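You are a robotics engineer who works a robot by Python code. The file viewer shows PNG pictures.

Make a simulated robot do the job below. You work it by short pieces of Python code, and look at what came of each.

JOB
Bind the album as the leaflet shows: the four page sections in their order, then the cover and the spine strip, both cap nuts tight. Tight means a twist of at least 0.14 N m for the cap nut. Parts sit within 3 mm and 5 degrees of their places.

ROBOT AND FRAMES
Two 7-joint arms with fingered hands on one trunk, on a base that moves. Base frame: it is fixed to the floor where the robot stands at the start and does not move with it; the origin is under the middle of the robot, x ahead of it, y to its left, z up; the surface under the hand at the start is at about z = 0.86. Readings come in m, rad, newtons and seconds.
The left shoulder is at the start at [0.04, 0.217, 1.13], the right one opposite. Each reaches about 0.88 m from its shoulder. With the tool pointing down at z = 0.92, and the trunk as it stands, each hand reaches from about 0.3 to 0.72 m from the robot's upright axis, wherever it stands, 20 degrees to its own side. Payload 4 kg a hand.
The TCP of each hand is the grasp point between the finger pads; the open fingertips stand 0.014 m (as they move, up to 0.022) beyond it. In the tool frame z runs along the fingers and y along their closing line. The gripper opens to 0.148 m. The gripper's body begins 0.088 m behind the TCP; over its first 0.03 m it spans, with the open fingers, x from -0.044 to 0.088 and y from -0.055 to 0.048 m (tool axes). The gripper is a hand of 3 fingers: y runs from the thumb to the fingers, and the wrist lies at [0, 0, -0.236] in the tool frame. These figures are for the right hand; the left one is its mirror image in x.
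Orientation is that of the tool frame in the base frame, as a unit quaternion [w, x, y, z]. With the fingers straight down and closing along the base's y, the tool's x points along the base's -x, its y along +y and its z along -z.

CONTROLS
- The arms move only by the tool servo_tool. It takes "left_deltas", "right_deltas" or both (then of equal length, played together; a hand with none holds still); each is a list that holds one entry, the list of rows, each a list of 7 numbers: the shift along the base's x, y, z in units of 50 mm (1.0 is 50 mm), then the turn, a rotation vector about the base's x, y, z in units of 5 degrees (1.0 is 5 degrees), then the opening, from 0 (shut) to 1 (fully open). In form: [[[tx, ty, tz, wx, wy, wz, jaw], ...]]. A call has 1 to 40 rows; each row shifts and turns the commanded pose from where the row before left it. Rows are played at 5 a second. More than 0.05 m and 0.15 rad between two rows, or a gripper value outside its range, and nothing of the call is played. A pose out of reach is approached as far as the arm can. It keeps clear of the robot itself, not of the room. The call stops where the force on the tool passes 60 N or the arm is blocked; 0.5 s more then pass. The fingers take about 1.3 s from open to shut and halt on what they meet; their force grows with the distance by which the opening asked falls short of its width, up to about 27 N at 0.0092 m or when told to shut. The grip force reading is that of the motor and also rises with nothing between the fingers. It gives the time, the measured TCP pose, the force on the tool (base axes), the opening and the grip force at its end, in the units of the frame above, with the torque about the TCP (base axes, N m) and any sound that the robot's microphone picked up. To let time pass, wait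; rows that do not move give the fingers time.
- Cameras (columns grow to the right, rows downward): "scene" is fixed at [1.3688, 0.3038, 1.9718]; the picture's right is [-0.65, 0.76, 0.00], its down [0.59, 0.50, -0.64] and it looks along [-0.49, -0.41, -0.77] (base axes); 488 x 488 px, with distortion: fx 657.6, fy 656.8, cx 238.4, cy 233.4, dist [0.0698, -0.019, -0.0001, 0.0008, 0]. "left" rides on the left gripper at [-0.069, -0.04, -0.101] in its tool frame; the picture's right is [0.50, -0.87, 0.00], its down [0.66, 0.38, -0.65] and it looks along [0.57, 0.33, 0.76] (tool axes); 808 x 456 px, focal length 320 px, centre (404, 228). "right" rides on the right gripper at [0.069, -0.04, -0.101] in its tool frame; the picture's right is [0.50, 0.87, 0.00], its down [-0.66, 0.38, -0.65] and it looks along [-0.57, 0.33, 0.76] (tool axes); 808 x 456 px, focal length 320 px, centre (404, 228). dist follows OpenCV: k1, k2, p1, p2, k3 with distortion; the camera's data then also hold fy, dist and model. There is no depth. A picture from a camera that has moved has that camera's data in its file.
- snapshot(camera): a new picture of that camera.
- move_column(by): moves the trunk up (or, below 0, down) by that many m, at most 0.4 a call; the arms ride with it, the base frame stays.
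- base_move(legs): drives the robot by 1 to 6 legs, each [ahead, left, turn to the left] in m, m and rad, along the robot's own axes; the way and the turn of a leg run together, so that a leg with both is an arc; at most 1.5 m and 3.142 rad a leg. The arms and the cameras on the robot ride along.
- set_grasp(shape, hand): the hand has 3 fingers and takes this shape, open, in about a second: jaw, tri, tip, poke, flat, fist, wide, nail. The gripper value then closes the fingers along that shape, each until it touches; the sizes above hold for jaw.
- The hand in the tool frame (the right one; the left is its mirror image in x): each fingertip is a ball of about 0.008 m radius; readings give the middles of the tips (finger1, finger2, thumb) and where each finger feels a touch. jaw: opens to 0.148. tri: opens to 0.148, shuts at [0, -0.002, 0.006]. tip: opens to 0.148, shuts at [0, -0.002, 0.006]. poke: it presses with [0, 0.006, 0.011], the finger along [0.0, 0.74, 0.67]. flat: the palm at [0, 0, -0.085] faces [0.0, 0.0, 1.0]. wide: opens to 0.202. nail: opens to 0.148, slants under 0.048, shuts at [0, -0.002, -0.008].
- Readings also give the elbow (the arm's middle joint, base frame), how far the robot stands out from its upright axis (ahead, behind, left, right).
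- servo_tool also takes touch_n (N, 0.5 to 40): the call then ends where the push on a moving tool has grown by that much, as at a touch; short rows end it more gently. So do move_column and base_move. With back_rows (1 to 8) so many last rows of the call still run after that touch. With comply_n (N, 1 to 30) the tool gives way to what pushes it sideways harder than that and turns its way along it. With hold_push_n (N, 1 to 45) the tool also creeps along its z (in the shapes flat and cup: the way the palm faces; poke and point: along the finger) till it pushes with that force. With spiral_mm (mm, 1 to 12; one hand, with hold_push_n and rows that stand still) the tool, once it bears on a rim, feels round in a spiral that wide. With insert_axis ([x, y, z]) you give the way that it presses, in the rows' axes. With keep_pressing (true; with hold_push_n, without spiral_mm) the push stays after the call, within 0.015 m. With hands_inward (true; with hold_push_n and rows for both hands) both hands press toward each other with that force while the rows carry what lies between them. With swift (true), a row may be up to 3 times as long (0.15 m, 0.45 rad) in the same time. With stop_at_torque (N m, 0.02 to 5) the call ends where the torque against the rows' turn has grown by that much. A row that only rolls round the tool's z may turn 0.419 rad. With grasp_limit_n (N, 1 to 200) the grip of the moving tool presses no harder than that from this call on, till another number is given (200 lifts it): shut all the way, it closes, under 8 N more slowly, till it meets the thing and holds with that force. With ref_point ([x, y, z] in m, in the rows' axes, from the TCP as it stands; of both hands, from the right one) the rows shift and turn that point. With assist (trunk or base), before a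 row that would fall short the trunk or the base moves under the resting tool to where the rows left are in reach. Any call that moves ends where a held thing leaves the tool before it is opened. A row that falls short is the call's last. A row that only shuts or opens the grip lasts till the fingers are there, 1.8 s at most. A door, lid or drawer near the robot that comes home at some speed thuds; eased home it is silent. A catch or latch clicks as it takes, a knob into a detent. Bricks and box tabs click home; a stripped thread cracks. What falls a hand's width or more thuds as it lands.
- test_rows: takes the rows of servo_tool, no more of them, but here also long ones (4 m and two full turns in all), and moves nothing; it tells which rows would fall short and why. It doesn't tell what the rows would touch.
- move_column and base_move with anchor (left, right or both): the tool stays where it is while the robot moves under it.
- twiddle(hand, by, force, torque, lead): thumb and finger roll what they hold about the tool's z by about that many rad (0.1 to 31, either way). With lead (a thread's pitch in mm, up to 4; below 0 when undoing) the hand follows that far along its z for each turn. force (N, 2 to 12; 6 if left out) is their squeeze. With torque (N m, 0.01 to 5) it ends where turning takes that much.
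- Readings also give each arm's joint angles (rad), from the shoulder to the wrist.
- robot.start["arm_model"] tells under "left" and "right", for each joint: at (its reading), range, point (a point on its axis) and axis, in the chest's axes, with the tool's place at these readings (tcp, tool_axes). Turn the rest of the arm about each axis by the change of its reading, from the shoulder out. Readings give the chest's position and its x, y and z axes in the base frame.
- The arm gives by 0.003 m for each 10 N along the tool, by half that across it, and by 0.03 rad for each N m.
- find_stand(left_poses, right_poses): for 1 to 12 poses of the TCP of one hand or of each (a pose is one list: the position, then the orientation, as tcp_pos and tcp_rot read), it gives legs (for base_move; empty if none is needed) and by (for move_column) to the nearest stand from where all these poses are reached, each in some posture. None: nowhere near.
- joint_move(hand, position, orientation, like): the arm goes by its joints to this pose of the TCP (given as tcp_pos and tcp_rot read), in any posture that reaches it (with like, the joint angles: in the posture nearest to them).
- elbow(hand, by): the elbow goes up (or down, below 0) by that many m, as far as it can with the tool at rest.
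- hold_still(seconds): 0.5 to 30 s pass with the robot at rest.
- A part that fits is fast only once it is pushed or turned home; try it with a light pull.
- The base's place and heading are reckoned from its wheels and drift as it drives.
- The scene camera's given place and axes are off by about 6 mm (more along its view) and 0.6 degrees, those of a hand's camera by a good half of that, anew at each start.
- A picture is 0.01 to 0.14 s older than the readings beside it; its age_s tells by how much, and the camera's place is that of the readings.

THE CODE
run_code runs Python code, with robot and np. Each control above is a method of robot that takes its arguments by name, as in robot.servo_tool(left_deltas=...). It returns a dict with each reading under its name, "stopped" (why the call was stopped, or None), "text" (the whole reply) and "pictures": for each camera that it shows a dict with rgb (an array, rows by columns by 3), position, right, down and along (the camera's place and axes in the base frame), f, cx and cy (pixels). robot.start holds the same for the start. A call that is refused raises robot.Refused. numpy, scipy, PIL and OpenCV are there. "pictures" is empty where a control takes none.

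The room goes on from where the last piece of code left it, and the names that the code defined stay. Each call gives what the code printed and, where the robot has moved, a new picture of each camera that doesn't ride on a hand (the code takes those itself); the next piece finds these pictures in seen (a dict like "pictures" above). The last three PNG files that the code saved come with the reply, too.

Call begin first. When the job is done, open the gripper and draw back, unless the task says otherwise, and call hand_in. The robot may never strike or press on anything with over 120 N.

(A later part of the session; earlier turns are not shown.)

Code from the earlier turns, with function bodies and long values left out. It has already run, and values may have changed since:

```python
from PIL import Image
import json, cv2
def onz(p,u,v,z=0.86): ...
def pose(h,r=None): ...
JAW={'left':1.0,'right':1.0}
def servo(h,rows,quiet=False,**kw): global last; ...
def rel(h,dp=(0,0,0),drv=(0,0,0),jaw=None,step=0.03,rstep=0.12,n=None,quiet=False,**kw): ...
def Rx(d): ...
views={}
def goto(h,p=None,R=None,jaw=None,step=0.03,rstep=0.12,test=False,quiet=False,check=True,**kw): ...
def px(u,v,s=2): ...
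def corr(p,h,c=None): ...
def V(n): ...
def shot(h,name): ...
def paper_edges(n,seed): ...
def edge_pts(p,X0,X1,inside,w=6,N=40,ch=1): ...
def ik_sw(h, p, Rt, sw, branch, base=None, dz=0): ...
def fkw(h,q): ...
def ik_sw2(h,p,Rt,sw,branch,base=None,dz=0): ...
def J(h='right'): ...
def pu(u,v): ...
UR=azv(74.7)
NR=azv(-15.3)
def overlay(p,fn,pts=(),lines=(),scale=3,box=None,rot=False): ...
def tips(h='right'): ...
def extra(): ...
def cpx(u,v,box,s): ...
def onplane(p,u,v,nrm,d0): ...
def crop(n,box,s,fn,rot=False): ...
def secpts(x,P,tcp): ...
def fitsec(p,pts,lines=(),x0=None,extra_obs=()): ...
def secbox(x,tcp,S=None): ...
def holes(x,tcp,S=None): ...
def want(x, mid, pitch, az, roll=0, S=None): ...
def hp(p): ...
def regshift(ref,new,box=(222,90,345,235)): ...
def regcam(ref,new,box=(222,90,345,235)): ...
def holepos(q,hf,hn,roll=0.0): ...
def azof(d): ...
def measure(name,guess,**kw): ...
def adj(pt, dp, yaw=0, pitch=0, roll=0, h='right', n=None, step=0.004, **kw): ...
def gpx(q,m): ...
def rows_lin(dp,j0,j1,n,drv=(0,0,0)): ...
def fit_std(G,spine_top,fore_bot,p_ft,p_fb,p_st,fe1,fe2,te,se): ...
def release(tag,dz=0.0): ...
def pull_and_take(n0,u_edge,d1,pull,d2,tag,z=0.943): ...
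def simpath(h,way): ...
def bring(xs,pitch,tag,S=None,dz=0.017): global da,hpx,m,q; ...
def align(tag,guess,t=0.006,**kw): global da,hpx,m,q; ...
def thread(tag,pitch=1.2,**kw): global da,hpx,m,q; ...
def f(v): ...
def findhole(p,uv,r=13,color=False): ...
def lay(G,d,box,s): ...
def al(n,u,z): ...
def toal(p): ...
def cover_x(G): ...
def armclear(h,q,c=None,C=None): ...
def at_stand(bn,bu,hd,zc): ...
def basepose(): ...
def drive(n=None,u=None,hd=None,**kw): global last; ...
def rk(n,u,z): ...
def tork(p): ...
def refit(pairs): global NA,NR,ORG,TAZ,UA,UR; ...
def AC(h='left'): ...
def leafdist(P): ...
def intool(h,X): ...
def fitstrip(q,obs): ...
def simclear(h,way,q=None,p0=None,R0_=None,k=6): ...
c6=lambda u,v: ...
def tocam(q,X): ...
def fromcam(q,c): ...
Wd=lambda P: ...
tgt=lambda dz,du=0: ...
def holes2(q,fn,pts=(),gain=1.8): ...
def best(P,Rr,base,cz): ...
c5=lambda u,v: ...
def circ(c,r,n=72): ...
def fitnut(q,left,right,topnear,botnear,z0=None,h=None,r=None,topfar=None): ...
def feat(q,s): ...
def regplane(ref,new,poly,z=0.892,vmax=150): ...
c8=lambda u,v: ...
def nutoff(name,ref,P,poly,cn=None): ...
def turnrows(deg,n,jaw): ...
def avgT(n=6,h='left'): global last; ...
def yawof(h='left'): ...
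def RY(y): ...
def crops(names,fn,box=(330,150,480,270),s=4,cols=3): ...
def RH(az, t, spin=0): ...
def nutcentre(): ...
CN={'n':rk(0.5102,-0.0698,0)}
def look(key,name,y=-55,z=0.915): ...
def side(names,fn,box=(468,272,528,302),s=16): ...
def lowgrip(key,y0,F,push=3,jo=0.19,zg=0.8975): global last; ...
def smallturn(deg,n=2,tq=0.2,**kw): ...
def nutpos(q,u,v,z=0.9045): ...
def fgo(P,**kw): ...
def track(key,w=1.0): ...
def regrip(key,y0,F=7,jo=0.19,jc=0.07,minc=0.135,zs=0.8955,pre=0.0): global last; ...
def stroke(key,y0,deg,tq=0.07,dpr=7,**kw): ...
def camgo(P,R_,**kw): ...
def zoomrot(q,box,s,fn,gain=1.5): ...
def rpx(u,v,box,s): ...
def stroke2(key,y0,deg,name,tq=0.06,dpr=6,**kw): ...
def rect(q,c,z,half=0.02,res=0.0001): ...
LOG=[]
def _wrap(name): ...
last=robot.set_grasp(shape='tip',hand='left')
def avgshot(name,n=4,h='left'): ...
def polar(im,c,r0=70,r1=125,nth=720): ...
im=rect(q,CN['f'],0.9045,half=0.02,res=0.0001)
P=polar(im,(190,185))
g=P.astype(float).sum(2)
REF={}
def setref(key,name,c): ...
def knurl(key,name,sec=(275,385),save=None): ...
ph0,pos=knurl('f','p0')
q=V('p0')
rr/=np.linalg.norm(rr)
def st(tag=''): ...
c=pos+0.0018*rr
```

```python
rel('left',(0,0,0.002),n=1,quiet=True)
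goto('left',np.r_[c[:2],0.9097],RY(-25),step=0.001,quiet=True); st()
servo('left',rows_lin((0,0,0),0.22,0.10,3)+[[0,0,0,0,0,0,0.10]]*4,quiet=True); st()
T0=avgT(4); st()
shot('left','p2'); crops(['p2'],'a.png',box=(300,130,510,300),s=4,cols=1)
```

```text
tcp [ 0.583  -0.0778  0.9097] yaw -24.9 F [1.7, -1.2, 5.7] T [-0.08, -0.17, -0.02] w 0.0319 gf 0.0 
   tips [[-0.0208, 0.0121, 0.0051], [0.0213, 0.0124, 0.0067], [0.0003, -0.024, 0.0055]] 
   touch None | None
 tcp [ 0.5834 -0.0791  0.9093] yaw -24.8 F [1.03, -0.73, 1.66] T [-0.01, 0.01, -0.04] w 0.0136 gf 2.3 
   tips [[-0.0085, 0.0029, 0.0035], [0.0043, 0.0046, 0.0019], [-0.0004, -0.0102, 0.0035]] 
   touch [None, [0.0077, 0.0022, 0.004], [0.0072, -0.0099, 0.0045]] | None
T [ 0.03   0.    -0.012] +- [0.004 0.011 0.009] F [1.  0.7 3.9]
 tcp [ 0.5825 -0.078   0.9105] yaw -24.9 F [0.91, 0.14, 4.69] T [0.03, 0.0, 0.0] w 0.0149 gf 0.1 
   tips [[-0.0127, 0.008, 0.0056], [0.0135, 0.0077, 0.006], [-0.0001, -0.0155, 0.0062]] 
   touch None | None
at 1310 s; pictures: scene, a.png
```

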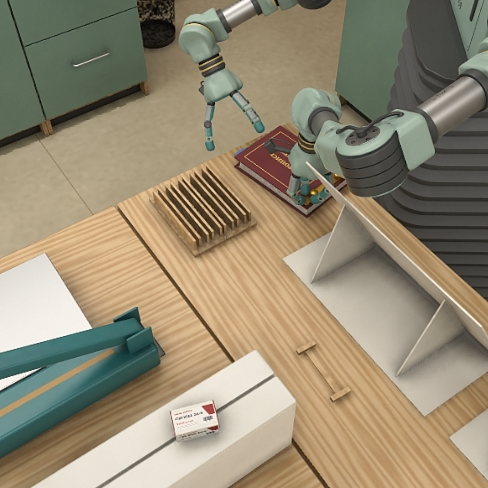

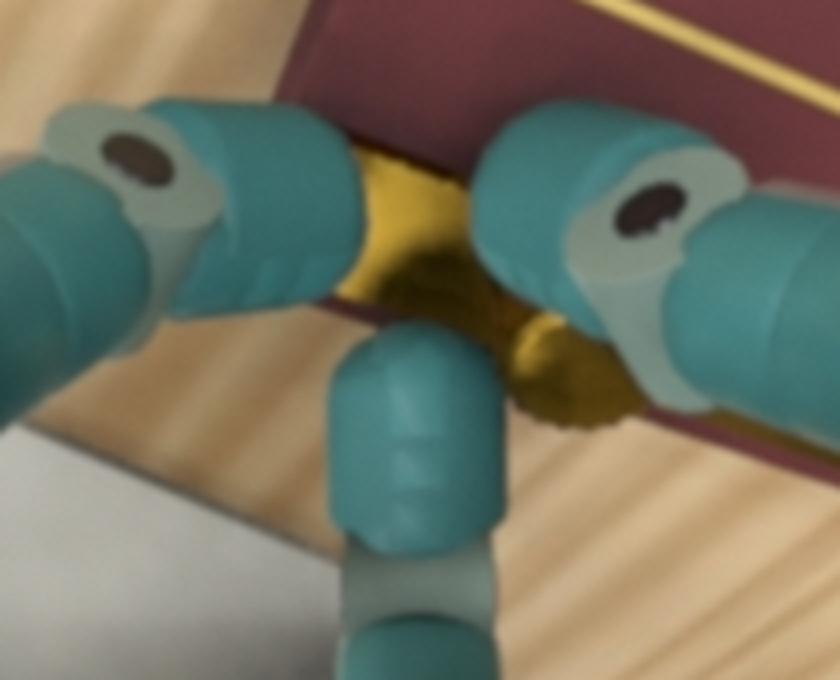

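```python
rel('left',(0,0,0.022),step=0.005,quiet=True); 
servo('left',[[0,0,0,0,0,0,0.2]],quiet=True); st()
goto('left',rk(0.55,-0.085,0.96),RY(-60),rstep=0.14,quiet=True); AC()
q=shot('left','p3'); Image.fromarray(q['rgb']).save('a.png')
im=rect(q,rk(0.53,-0.12,0),0.892,half=0.11,res=0.00025); Image.fromarray(im).save('b.png')
q=shot('right','p3r'); Image.fromarray(q['rgb'][::-1,::-1]).save('c.png')
```

```text
tcp [ 0.583  -0.0779  0.9086] yaw -25.1 F [0.33, 0.05, 0.32] T [0.03, -0.01, 0.01] w 0.0293 gf 0.0 
   tips [[-0.0203, 0.0119, 0.0055], [0.0197, 0.013, 0.0062], [0.0002, -0.023, 0.0055]] 
   touch None | None
clear [0.178 0.134 0.087] tcp [ 0.55   -0.0849  0.9593] [1.59, 0.681, -2.035, 2.217, -2.255, 1.424, -0.829] elbow [0.6709 0.1428 1.305 ]
at 1313 s; pictures: scene, a.png, b.png, c.png
```

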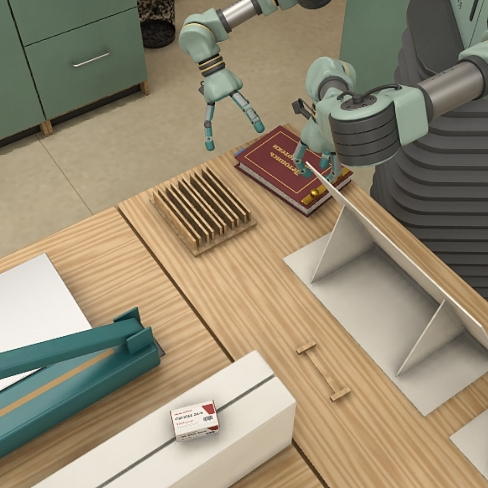

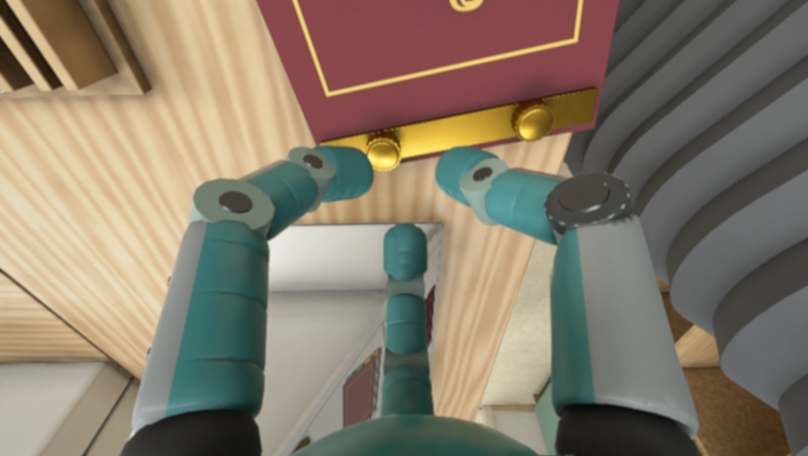

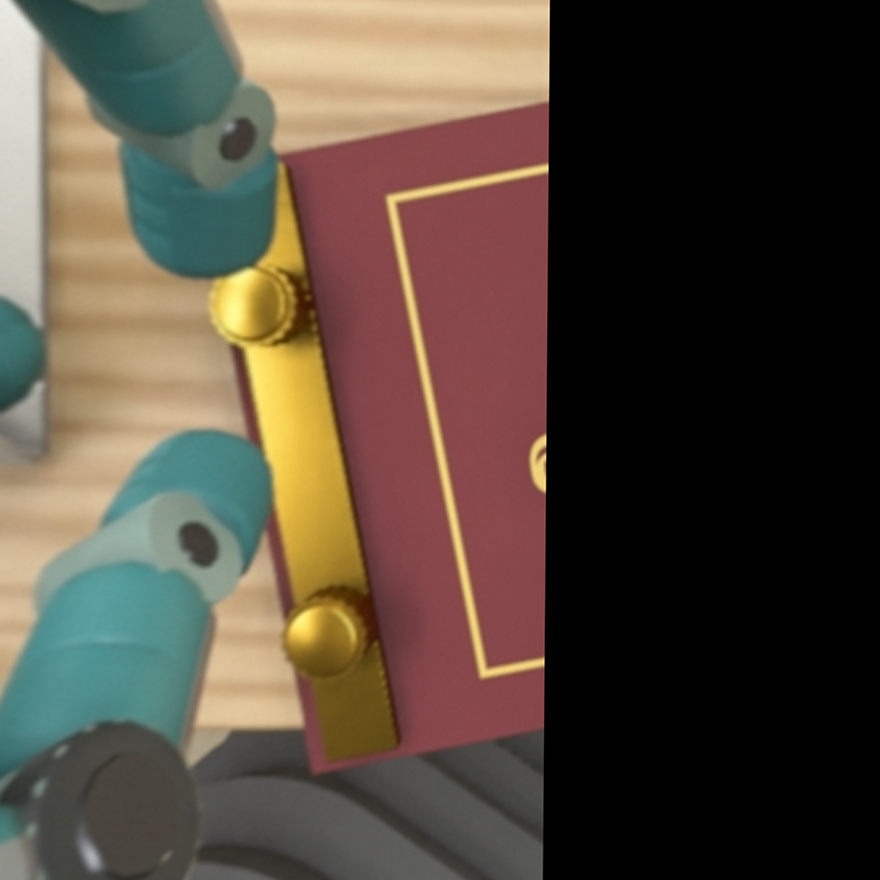

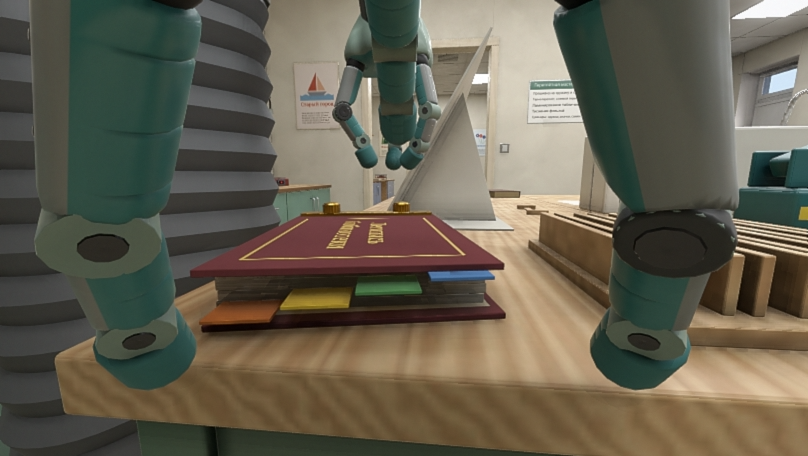

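```python
_servo0=servo
def servo(h,rows,quiet=False,**kw):
    r=_servo0(h,rows,quiet=quiet,**kw)
    if r['stopped'] and quiet: print('  [stopped]',r['stopped'])
    return r
q=V('p3')
cf=nutpos(q,383,153,0.906); cn=nutpos(q,534,123,0.906); print(tork(cf),tork(cn),np.linalg.norm(cf-cn))
CN['f']=cf*[1,1,0]; CN['n']=cn*[1,1,0]
goto('left',np.r_[cf[:2],0.935],RY(-80),rstep=0.14,step=0.012,quiet=True); AC()
goto('left',np.r_[cf[:2],0.925],RY(-80),step=0.005,quiet=True)
q=shot('left','p4'); Image.fromarray(rect(q,CN['f'],0.905,half=0.04,res=0.0001)).save('a.png'); st()
```

```text
[ 0.5607 -0.0816  0.906 ] [ 0.4845 -0.0971  0.906 ] 0.07775752334097719
clear [0.176 0.117 0.08 ] tcp [ 0.5613 -0.0807  0.9365] [1.592, 0.668, -2.122, 2.166, -2.258, 1.325, -1.161] elbow [0.6727 0.1403 1.3036]
 tcp [ 0.5605 -0.0824  0.9245] yaw -79.9 F [-0.5, 0.2, 0.5] T [0.01, 0.0, -0.01] w 0.0293 gf 0.1 
   tips [[-0.0203, 0.0119, 0.0055], [0.0199, 0.0106, 0.006], [0.0002, -0.023, 0.0055]] 
   touch None | None
at 1315 s; pictures: scene, a.png
```

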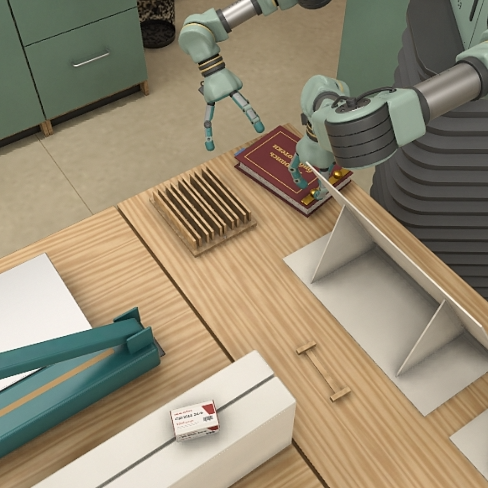

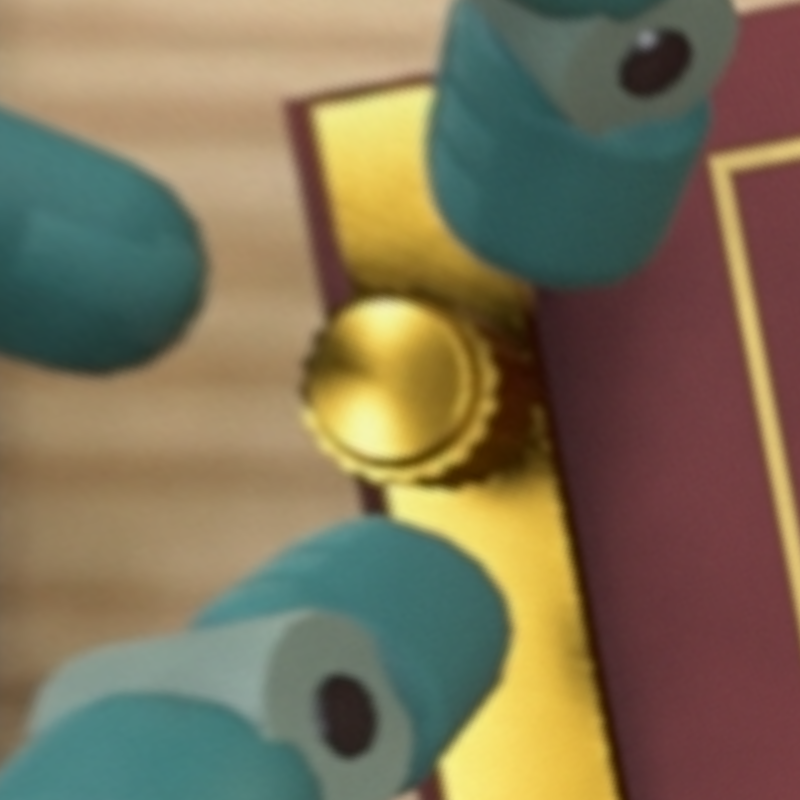

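```python
goto('left',np.r_[cf[:2],0.9125],RY(-80),step=0.003,quiet=True,touch_n=2); st()
d=0.985*NR+0.174*UR
for k in range(3):
    rel('left',d*0.009,step=0.003,quiet=True); st()
    t=last.get('left_touch')
    if last['stopped'] or np.linalg.norm(last['left_force'])>9: break
q=shot('left','p5'); Image.fromarray(q['rgb']).save('a.png')
```

```text
tcp [ 0.5594 -0.0819  0.9129] yaw -80.0 F [0.7, -0.1, 0.0] T [0.0, -0.01, 0.0] w 0.0293 gf 0.0 
   tips [[-0.0203, 0.0119, 0.0055], [0.0199, 0.0106, 0.006], [0.0002, -0.023, 0.0055]] 
   touch None | None
 tcp [ 0.5695 -0.08    0.9131] yaw -80.0 F [-2.5, 0.3, 1.1] T [0.0, -0.01, -0.01] w 0.0286 gf 0.1 
   tips [[-0.0203, 0.0119, 0.0055], [0.0199, 0.0106, 0.006], [0.0001, -0.0243, 0.0077]] 
   touch [None, None, [0.0008, -0.0181, 0.0082]] | None
 tcp [ 0.5775 -0.0789  0.9123] yaw -79.9 F [-3.1, 0.5, 1.2] T [-0.02, 0.05, 0.05] w 0.0301 gf 0.2 
   tips [[-0.0203, 0.0119, 0.0055], [0.0199, 0.0106, 0.006], [-0.0005, -0.0233, 0.0055]] 
   touch [None, None, [0.0003, -0.0176, 0.0069]] | None
 tcp [ 0.5859 -0.0773  0.9108] yaw -80.0 F [-3.0, 0.8, 0.5] T [0.0, 0.04, 0.02] w 0.0301 gf 0.0 
   tips [[-0.0203, 0.0119, 0.0055], [0.0199, 0.0106, 0.006], [0.0003, -0.0221, 0.0065]] 
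   touch [None, None, [0.0014, -0.0167, 0.0066]] | None
at 1321 s; pictures: scene, a.png
```

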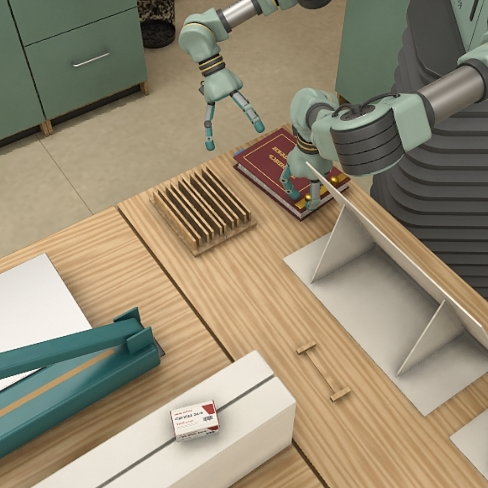

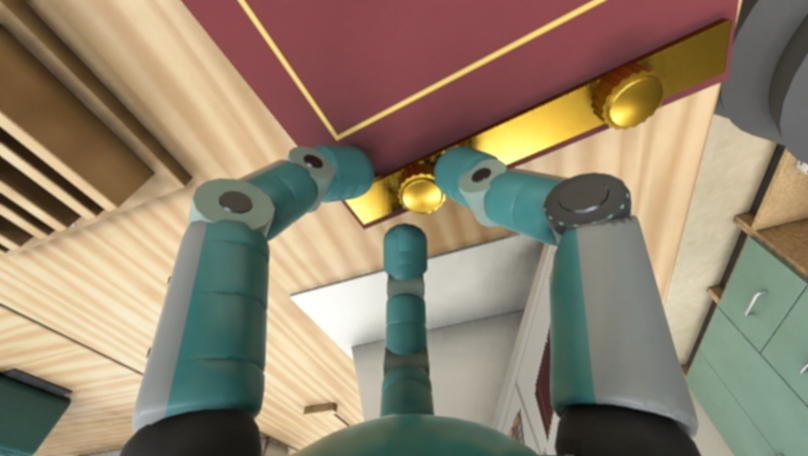

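```python
rel('left',-d*0.004+[0,0,0.002],n=2,quiet=True)
rel('left',(0,0,0.02),step=0.006,quiet=True); st()
assert pose('left')[0][2]>0.925
goto('left',rk(0.56,-0.085,0.95),RY(-60),rstep=0.14,quiet=True); AC()
q=shot('left','p6'); Image.fromarray(q['rgb']).save('a.png')
rel('right',(0,0,0.05),step=0.02,quiet=True)
servo('right',[[0,0,0,0,0,0,0.0]],quiet=True,grasp_limit_n=15)
print(tork(pose('right')[0]),last['right_fingertips'])
Rh=RH(96.5,40,0)
goto('right',rk(0.555,-0.25,0.945),Rh,test=True)
goto('right',rk(0.555,-0.25,0.90),Rh,test=True)
q=shot('right','p6r'); Image.fromarray(q['rgb'][::-1,::-1]).save('b.png')
```

```text
tcp [ 0.5814 -0.0759  0.9335] yaw -80.0 F [-1.3, -0.5, -0.3] T [0.01, -0.02, 0.01] w 0.0292 gf 0.1 
   tips [[-0.0203, 0.0119, 0.0055], [0.0199, 0.0106, 0.006], [0.0005, -0.0233, 0.006]] 
   touch None | None
clear [0.173 0.123 0.084] tcp [ 0.5611 -0.0856  0.9494] [1.571, 0.689, -2.039, 2.169, -2.255, 1.405, -0.869] elbow [0.6711 0.1499 1.3013]
[ 0.5866 -0.3287  0.9656] [[0.0066, 0.0026, 0.0074], [-0.007, 0.0042, 0.0069], [-0.0002, -0.0143, 0.0067]]
every row is in reach
right fingertips at the last pose, as now bent (base frame): [[0.46, -0.407, 0.936], [0.468, -0.399, 0.944], [0.477, -0.413, 0.935]]
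every row is in reach
right fingertips at the last pose, as now bent (base frame): [[0.46, -0.407, 0.891], [0.468, -0.399, 0.899], [0.477, -0.413, 0.89]]
at 1332 s; pictures: scene, a.png, b.png
```

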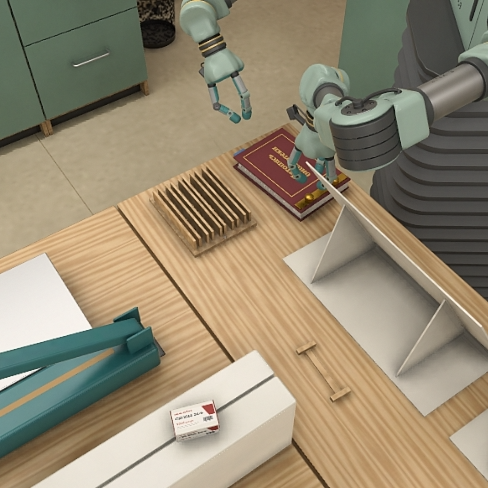

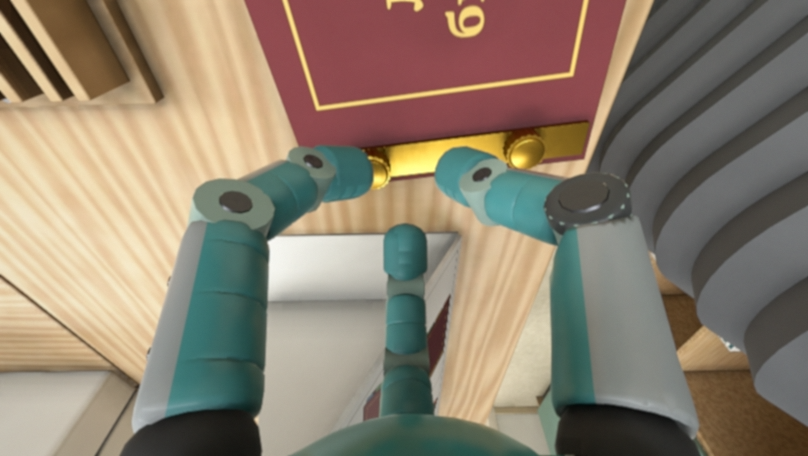

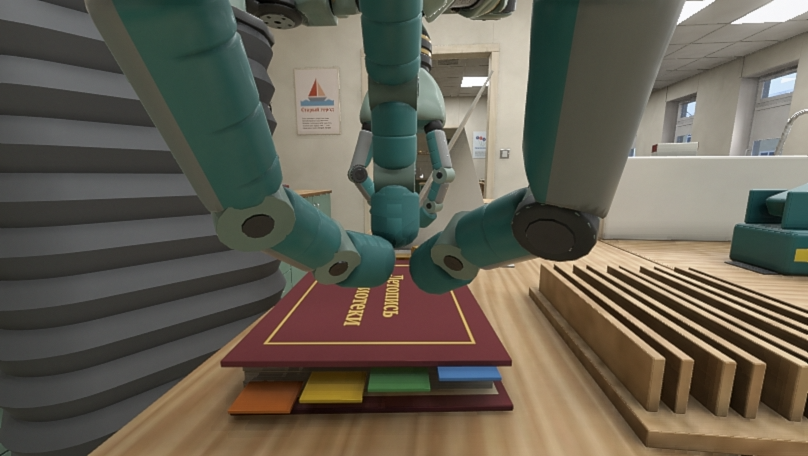

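```python
qr=V('p6r'); ql=V('p6')
A=[tork(onz(qr,807-u,455-v,0.892)) for u,v in ((221,361),(513,361))]; B=tork(onz(ql,583,158,0.892)); print(A,B)
cf=nutpos(ql,372,172,0.906); cn=nutpos(ql,526,152,0.906); print(tork(cf),tork(cn),np.degrees(np.arctan2(*(tork(cf)-tork(cn))[[1,0]])))
CN['f']=cf*[1,1,0]; CN['n']=cn*[1,1,0]
goto('right',rk(0.558,-0.245,0.94),Rh,step=0.02,quiet=True)
goto('right',rk(0.558,-0.245,0.92),Rh,step=0.006,quiet=True,touch_n=3)
def sr(): print('R tcp',np.round(tork(pose('right')[0]),4),'F',last.get('right_mean force',last['right_force']),last['right_force'],'T',last['right_wrist_torque'],last['right_fingertips'],last.get('right_touch'))
sr()
rel('right',(0,0,-0.018),step=0.0015,touch_n=6,quiet=True); sr()
q=shot('right','p7r'); Image.fromarray(q['rgb'][::-1,::-1]).save('b.png')
```

```text
[array([ 0.4873, -0.3016,  0.892 ]), array([ 0.6421, -0.2856,  0.892 ])] [ 0.464  -0.0756  0.892 ]
[ 0.5784 -0.0766  0.906 ] [ 0.5008 -0.087   0.906 ] 7.6186225663177405
R tcp [ 0.5561 -0.2456  0.9214] F [0.0, 0.9, -0.6] [0.0, 0.9, -0.6] T [-0.01, 0.01, 0.0] [[0.0056, 0.0015, 0.0067], [-0.0043, 0.003, 0.0069], [0.0008, -0.0063, 0.0055]] None
  [stopped] stopped in row 12 (right hand): the force on the tool changed by as much as was asked; the commanded pose now lies on the row's line, as far along as the tool got
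R tcp [ 0.5558 -0.245   0.9084] F [-0.1, -0.9, 0.6] [-0.1, -0.9, 0.6] T [0.03, 0.0, -0.03] [[0.0049, 0.0025, 0.007], [-0.0043, 0.003, 0.0069], [0.0008, -0.0063, 0.0055]] None
at 1338 s; pictures: scene, b.png
```

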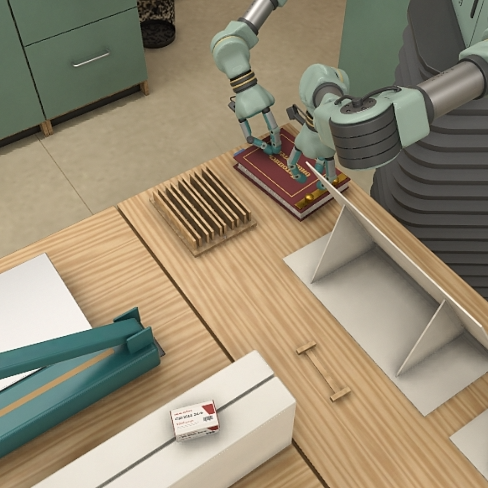

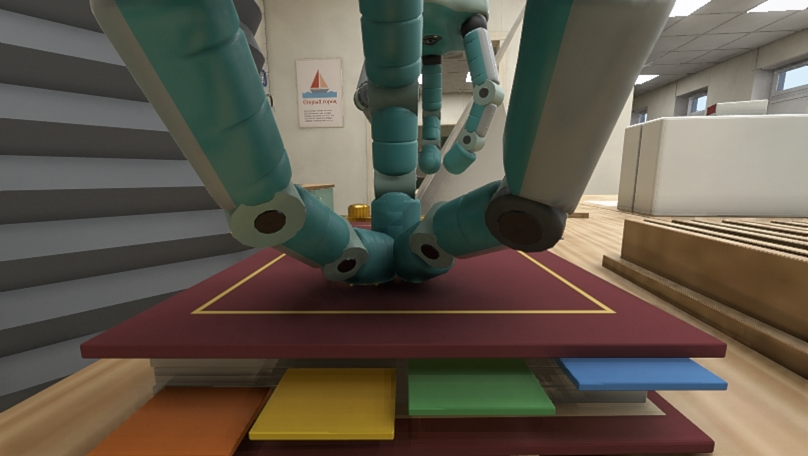

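```python
for k in range(6):
    servo('right',[[0,0,-0.002/0.05,0,0,0,0.0]]+[[0,0,0,0,0,0,0.0]]*3,quiet=True); sr()
    if last['right_mean force'][2]>14 or last['stopped']: break
last=robot.hold_still(seconds=1); sr()
q=shot('right','p8r'); Image.fromarray(q['rgb'][::-1,::-1]).save('b.png')
q=shot('left','p8'); Image.fromarray(q['rgb']).save('a.png')
```

```text
R tcp [ 0.5556 -0.2451  0.9082] F [0.22, 0.05, 3.34] [-0.4, 1.4, 3.3] T [0.02, 0.01, -0.04] [[0.0049, 0.0025, 0.007], [-0.0043, 0.003, 0.0069], [0.0008, -0.0063, 0.0055]] None
R tcp [ 0.5565 -0.2464  0.908 ] F [-0.2, -0.1, 6.98] [0.0, -0.6, 7.3] T [0.05, 0.01, 0.0] [[0.0049, 0.0025, 0.007], [-0.0043, 0.003, 0.0069], [0.0008, -0.0063, 0.0055]] None
R tcp [ 0.5565 -0.2466  0.9079] F [0.36, 0.98, 9.12] [0.3, 0.7, 9.1] T [0.09, -0.03, 0.01] [[0.0049, 0.0025, 0.007], [-0.0043, 0.003, 0.0069], [0.0008, -0.0063, 0.0044]] None
R tcp [ 0.5569 -0.2467  0.9075] F [-0.51, 0.15, 13.42] [-0.7, -0.8, 13.1] T [0.03, -0.02, 0.01] [[0.0048, 0.0031, 0.006], [-0.0055, 0.003, 0.0065], [0.0008, -0.0063, 0.0044]] None
R tcp [ 0.5566 -0.2468  0.9071] F [-0.96, -0.54, 17.1] [-0.3, -0.5, 17.9] T [0.1, 0.0, 0.01] [[0.005, 0.004, 0.0061], [-0.0055, 0.003, 0.0065], [0.0008, -0.0063, 0.0044]] None
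R tcp [ 0.5566 -0.2468  0.9071] F [-0.42, -0.34, 17.19] [-1.0, -0.5, 16.8] T [0.07, -0.03, 0.01] [[0.005, 0.004, 0.0061], [-0.0055, 0.003, 0.0065], [0.0008, -0.0063, 0.0044]] None
at 1344 s; pictures: scene, b.png, a.png
```

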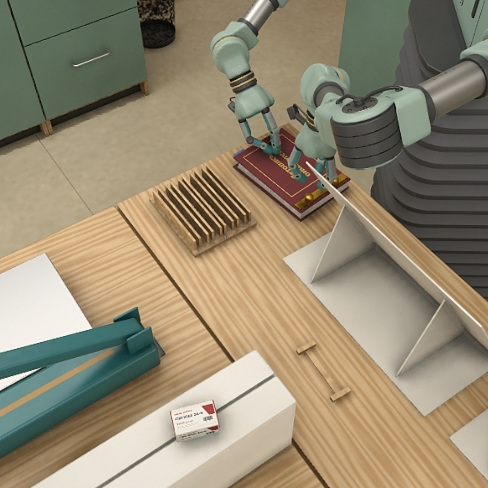

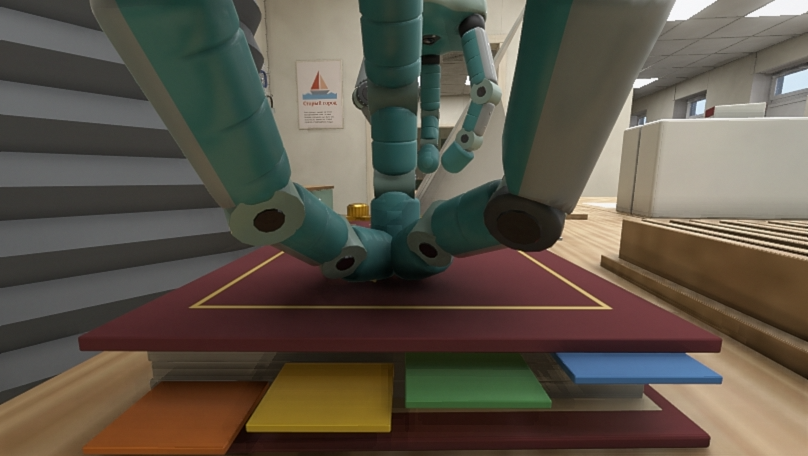

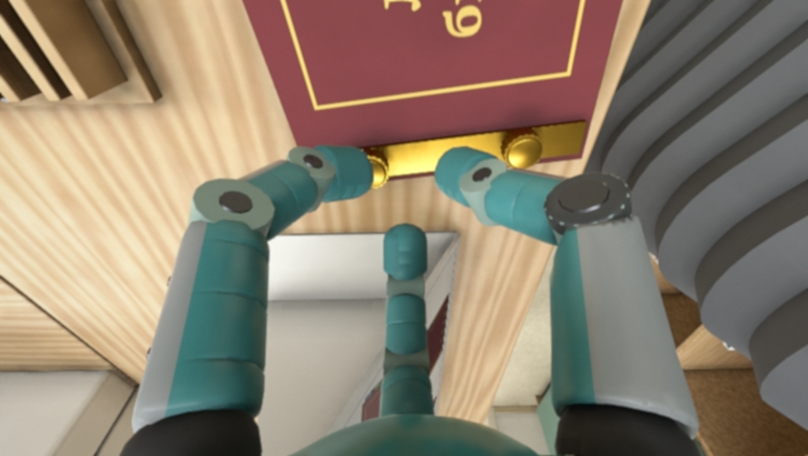

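```python
def gz(c,z,y,n=2,step=0.004,**kw):
    for i in range(n):
        p0=pose('left')[0]; tgt=np.r_[c[:2],z]
        if i and np.linalg.norm(tgt-p0)<0.0006: break
        goto('left',tgt,RY(y),step=step,rstep=0.14,quiet=True,**kw)
def kn(key,name,save=None):
    gz(CN[key],0.928,-25,step=0.006); avgshot(name,3); ph,pos=knurl(key,name,save=save)
    rr=np.array(V(name)['right'])*[1,1,0]; rr/=np.linalg.norm(rr); CN[key]=(pos+0.0018*rr)*[1,1,0]; return ph
gz(CN['f'],0.94,-25,n=1,step=0.01); AC(); sr()
ph=kn('f','k0',save='a.png'); AC(); sr()
gz(CN['f'],0.9125,-25,step=0.003); st(); sr()
shot('left','p9'); crops(['p9'],'b.png',box=(300,130,510,300),s=4,cols=1)
```

```text
clear [0.15  0.106 0.073] tcp [ 0.5776 -0.0753  0.9402] [1.459, 0.754, -1.936, 2.126, -2.323, 1.478, -0.38] elbow [0.6677 0.1692 1.2734]
R tcp [ 0.5566 -0.2468  0.9071] F [-0.4, -0.9, 16.7] [-0.4, -0.9, 16.7] T [0.06, -0.04, 0.03] [[0.0043, 0.0042, 0.0055], [-0.0055, 0.003, 0.0065], [0.0008, -0.0063, 0.0044]] None
knurl k0 phase 14.7 amp 15.4 match 0.982 pos [ 0.5809 -0.076 ]
clear [0.142 0.097 0.075] tcp [ 0.5777 -0.0773  0.9272] [1.431, 0.742, -1.941, 2.093, -2.327, 1.457, -0.386] elbow [0.6658 0.1679 1.2642]
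R tcp [ 0.5567 -0.2469  0.907 ] F [0.5, -0.9, 16.6] [0.5, -0.9, 16.6] T [0.06, -0.04, 0.0] [[0.0043, 0.0042, 0.0055], [-0.0055, 0.003, 0.0065], [0.0008, -0.0063, 0.0044]] None
 tcp [ 0.5792 -0.0774  0.9123] yaw -24.9 F [0.5, -0.2, -0.2] T [-0.02, -0.01, -0.02] w 0.0292 gf 0.0 
   tips [[-0.0203, 0.0119, 0.0055], [0.0199, 0.0106, 0.006], [0.0005, -0.0233, 0.006]] 
   touch None | None
R tcp [ 0.5567 -0.2469  0.907 ] F [-0.9, -0.4, 16.7] [-0.9, -0.4, 16.7] T [0.07, -0.04, -0.01] [[0.0043, 0.0042, 0.0055], [-0.0055, 0.003, 0.0065], [0.0008, -0.0063, 0.0044]] None
at 1348 s; pictures: scene, a.png, b.png
```

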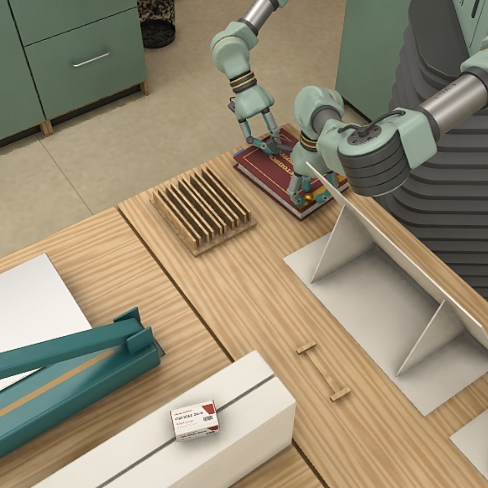

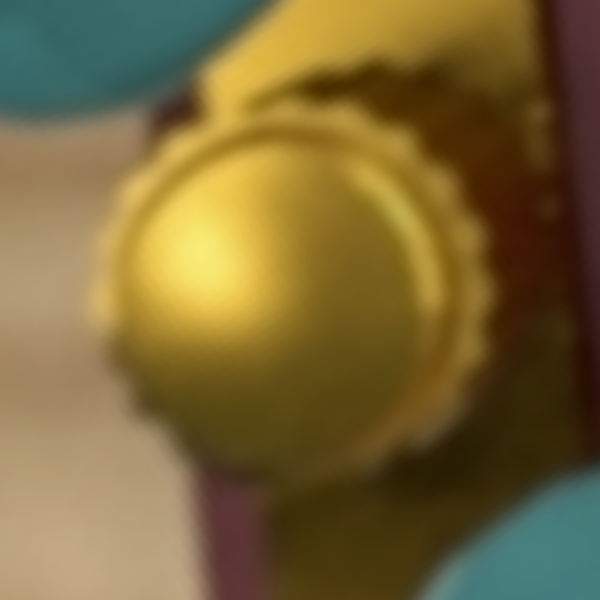

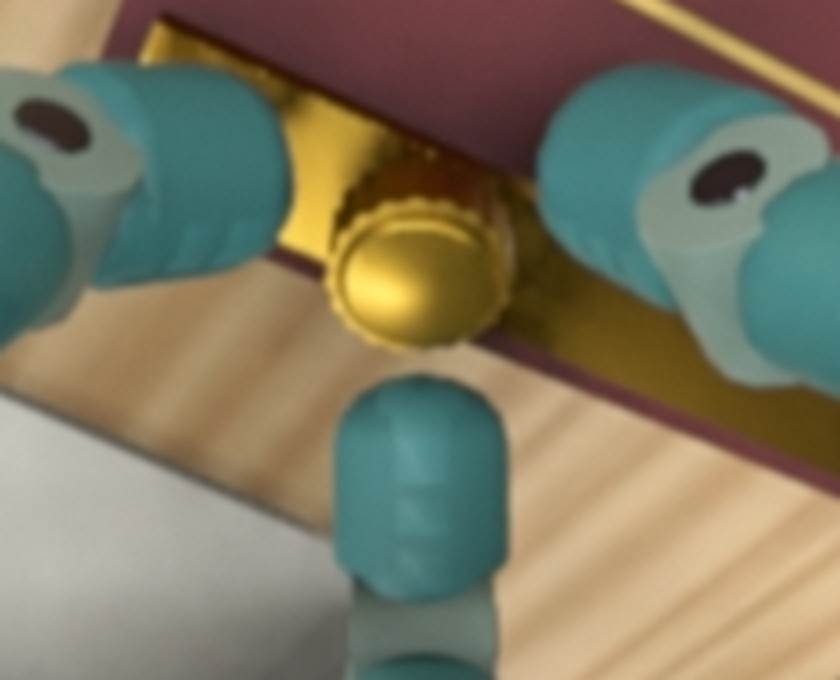

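```python
gz(CN['f'],0.9118,-25,n=1,step=0.002); st()
servo('left',rows_lin((0,0,0),0.2,0.08,4)+[[0,0,0,0,0,0,0.08]]*3,quiet=True,grasp_limit_n=8); st(); sr()
shot('left','p10'); crops(['p10'],'b.png',box=(300,130,510,300),s=4,cols=1)
```

```text
tcp [ 0.5809 -0.0769  0.9119] yaw -25.1 F [0.3, 0.6, 0.6] T [0.03, -0.01, 0.02] w 0.0292 gf 0.1 
   tips [[-0.0203, 0.0119, 0.0055], [0.0199, 0.0106, 0.006], [0.0005, -0.0233, 0.006]] 
   touch None | None
 tcp [ 0.5816 -0.076   0.9138] yaw -24.9 F [0.02, 1.56, 2.87] T [0.04, 0.02, -0.02] w 0.0182 gf 5.0 
   tips [[-0.0087, 0.0045, 0.0025], [0.0121, 0.0079, 0.0037], [0.0007, -0.0128, 0.0042]] 
   touch [[-0.0049, 0.0042, 0.0095], [0.0099, 0.0042, 0.0108], [0.0003, -0.0092, 0.0095]] | None
R tcp [ 0.5567 -0.2469  0.907 ] F [-0.08, -1.1, 16.76] [-0.3, -1.2, 16.5] T [0.06, -0.06, 0.0] [[0.0043, 0.0042, 0.0055], [-0.0055, 0.003, 0.0065], [0.0008, -0.0063, 0.0044]] None
at 1351 s; pictures: scene, b.png
```

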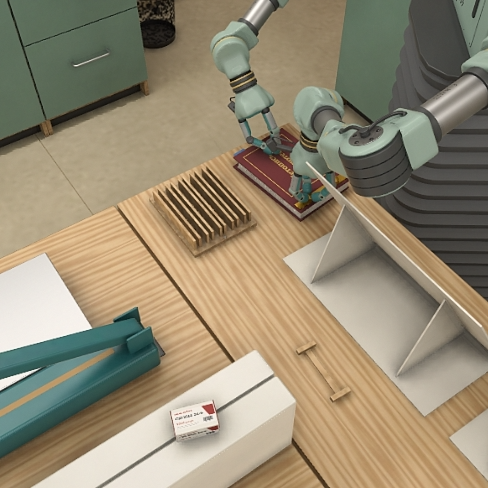

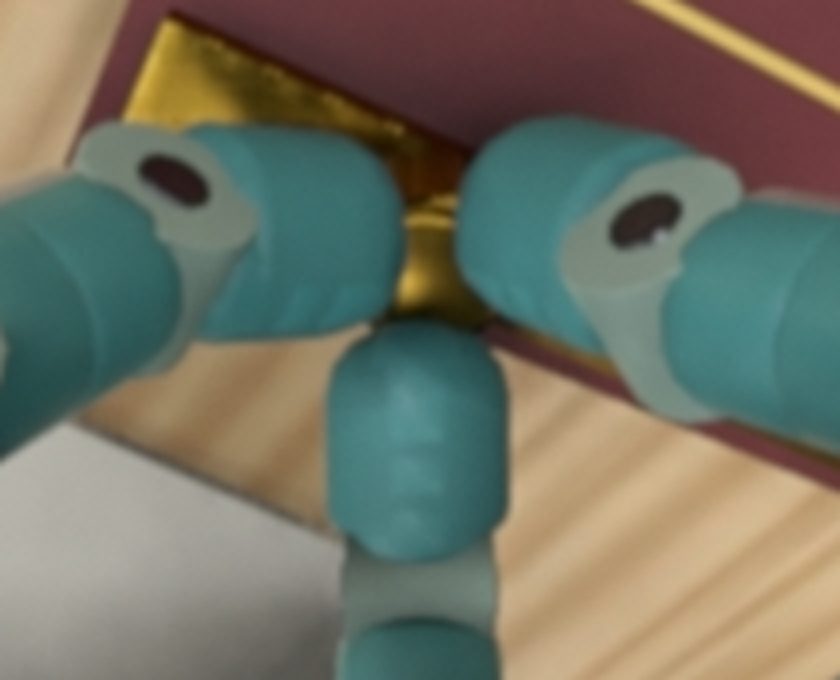

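```python
J=0.08
def hold(n=3): return [[0,0,0,0,0,0,JAW['left']]]*n
def down(dz): servo('left',[[0,0,-dz/0.05/2,0,0,0,JAW['left']]]*2+hold(3),quiet=True)
down(0.002); st(); down(0.002); st(); sr()
T0=avgT(3)
for k in range(3):
    servo('left',turnrows(9,3,JAW['left']),stop_at_torque=0.15,quiet=True); st('turn')
    if last['stopped']: break
T=avgT(3); st(); sr()
shot('left','p11'); crops(['p10','p11'],'b.png',box=(300,130,510,300),s=3,cols=2)
```

```text
tcp [ 0.5815 -0.076   0.9136] yaw -24.9 F [0.99, 2.41, 7.25] T [0.03, 0.01, 0.01] w 0.0183 gf 5.1 
   tips [[-0.0087, 0.0045, 0.0025], [0.0121, 0.0079, 0.0037], [0.0007, -0.0128, 0.0042]] 
   touch [[-0.0049, 0.0037, 0.0087], [0.0097, 0.0032, 0.011], [0.0002, -0.0087, 0.0086]] | None
 tcp [ 0.5816 -0.0762  0.9133] yaw -24.9 F [0.29, 3.15, 12.52] T [0.09, 0.02, 0.02] w 0.0182 gf 4.7 
   tips [[-0.0087, 0.0045, 0.0025], [0.0121, 0.0079, 0.0037], [0.0007, -0.0128, 0.0042]] 
   touch [[-0.0048, 0.0032, 0.0092], [0.0097, 0.0053, 0.0099], [-0.0003, -0.0087, 0.0091]] | None
R tcp [ 0.5564 -0.2471  0.907 ] F [0.28, -1.66, 15.83] [0.1, -1.6, 16.6] T [0.05, -0.07, 0.01] [[0.0043, 0.0042, 0.0055], [-0.0055, 0.003, 0.0065], [0.0008, -0.0063, 0.0044]] None
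T [ 0.1    0.027 -0.007] +- [0.008 0.015 0.015] F [ 0.97  2.97 13.13]
turn tcp [ 0.5822 -0.0762  0.9121] yaw -33.9 F [-2.0, 2.4, 10.9] T [0.08, 0.05, 0.07] w 0.0195 gf 5.2 
   tips [[-0.0087, 0.0045, 0.0025], [0.0128, 0.0055, 0.0044], [0.0007, -0.0128, 0.0042]] 
   touch [[-0.0052, 0.0029, 0.0076], [0.0092, 0.0055, 0.0091], [0.0003, -0.0083, 0.0079]] | None
turn tcp [ 0.5821 -0.0761  0.9138] yaw -43.0 F [2.3, 3.4, 9.9] T [0.1, -0.03, 0.0] w 0.017 gf 7.6 
   tips [[-0.0072, 0.0041, 0.002], [0.0109, 0.0071, 0.0039], [0.0001, -0.0101, 0.0031]] 
   touch [[-0.0061, 0.003, 0.0091], [0.0096, 0.005, 0.0095], [0.0014, -0.009, 0.0083]] | None
turn tcp [ 0.5822 -0.0761  0.9137] yaw -51.9 F [0.6, 2.6, 12.1] T [0.07, 0.06, 0.0] w 0.017 gf 8.3 
   tips [[-0.0072, 0.0041, 0.002], [0.0121, 0.0048, 0.0038], [-0.0009, -0.0105, 0.0027]] 
   touch [[-0.0059, 0.0048, 0.01], [0.0113, 0.0038, 0.0091], [0.0013, -0.0106, 0.0079]] | None
T [ 0.083  0.03  -0.017] +- [0.011 0.005 0.02 ] F [ 1.47  2.6  10.8 ]
 tcp [ 0.5822 -0.0762  0.9137] yaw -52.0 F [0.82, 2.78, 10.91] T [0.07, 0.03, -0.03] w 0.017 gf 7.7 
   tips [[-0.0072, 0.0041, 0.002], [0.0121, 0.0048, 0.0038], [-0.0009, -0.0105, 0.0027]] 
   touch [[-0.0061, 0.004, 0.0093], [0.0109, 0.0037, 0.0086], [0.0016, -0.0101, 0.009]] | None
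R tcp [ 0.5562 -0.2474  0.9007] F [-0.13, -0.78, 4.93] [0.0, -1.3, 5.8] T [0.03, 0.03, 0.06] [[-0.0069, 0.0065, 0.0021], [-0.0083, -0.0043, 0.0055], [-0.001, 0.0008, 0.0005]] None
at 1359 s; pictures: scene, b.png
```

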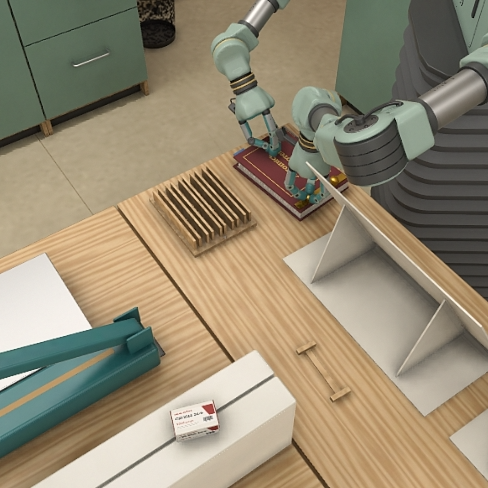

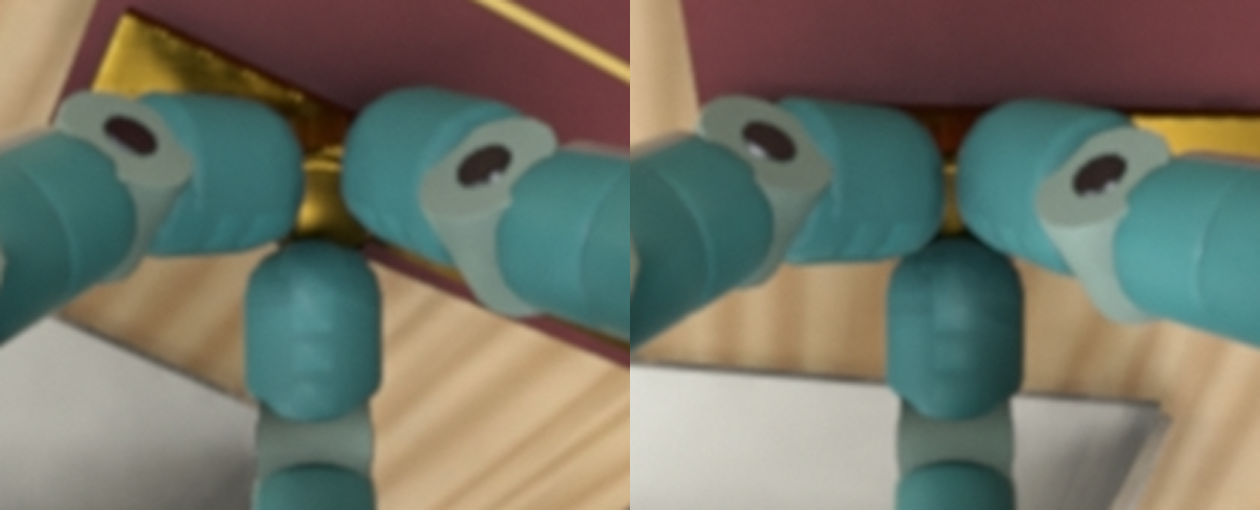

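```python
def release(jo=0.2,up=0.006):
    r=servo('left',[[0,0,up/0.05/3,0,0,0,j] for j in np.linspace(JAW['left'],jo,4)[1:]]+[[0,0,0,0,0,0,jo]]*2,quiet=True)
    if last['left_width']<0.026: servo('left',[[0,0,0,0,0,0,jo]]*3,quiet=True)
release(); st()
gz(CN['f'],0.928,yawof(),n=1,step=0.006)
ph1=kn('f','k1',save='a.png'); AC(); sr()
q=shot('right','p12r'); Image.fromarray(q['rgb'][::-1,::-1]).save('b.png')
crops(['k0','k1'],'c.png',box=(350,130,470,220),s=6,cols=2)
```

```text
tcp [ 0.5815 -0.0789  0.9151] yaw -52.2 F [-0.38, 0.0, -0.12] T [-0.02, -0.01, -0.02] w 0.0292 gf 0.0 
   tips [[-0.0197, 0.0116, 0.0066], [0.0198, 0.0124, 0.0064], [0.0002, -0.0231, 0.0055]] 
   touch None | None
knurl k1 phase 17.8 amp 13.4 match 0.993 pos [ 0.5798 -0.0761]
clear [0.142 0.097 0.075] tcp [ 0.5794 -0.0767  0.9301] [1.429, 0.749, -1.932, 2.096, -2.332, 1.464, -0.394] elbow [0.6668 0.1714 1.2688]
R tcp [ 0.5562 -0.2476  0.9015] F [-0.9, 0.4, 8.8] [-0.9, 0.4, 8.8] T [0.05, -0.04, 0.05] [[-0.0084, 0.005, 0.0011], [-0.0066, -0.008, 0.0047], [0.0005, -0.0006, 0.0021]] [None, [-0.0054, -0.0055, 0.0071], None]
at 1364 s; pictures: scene, a.png, b.png, c.png
```

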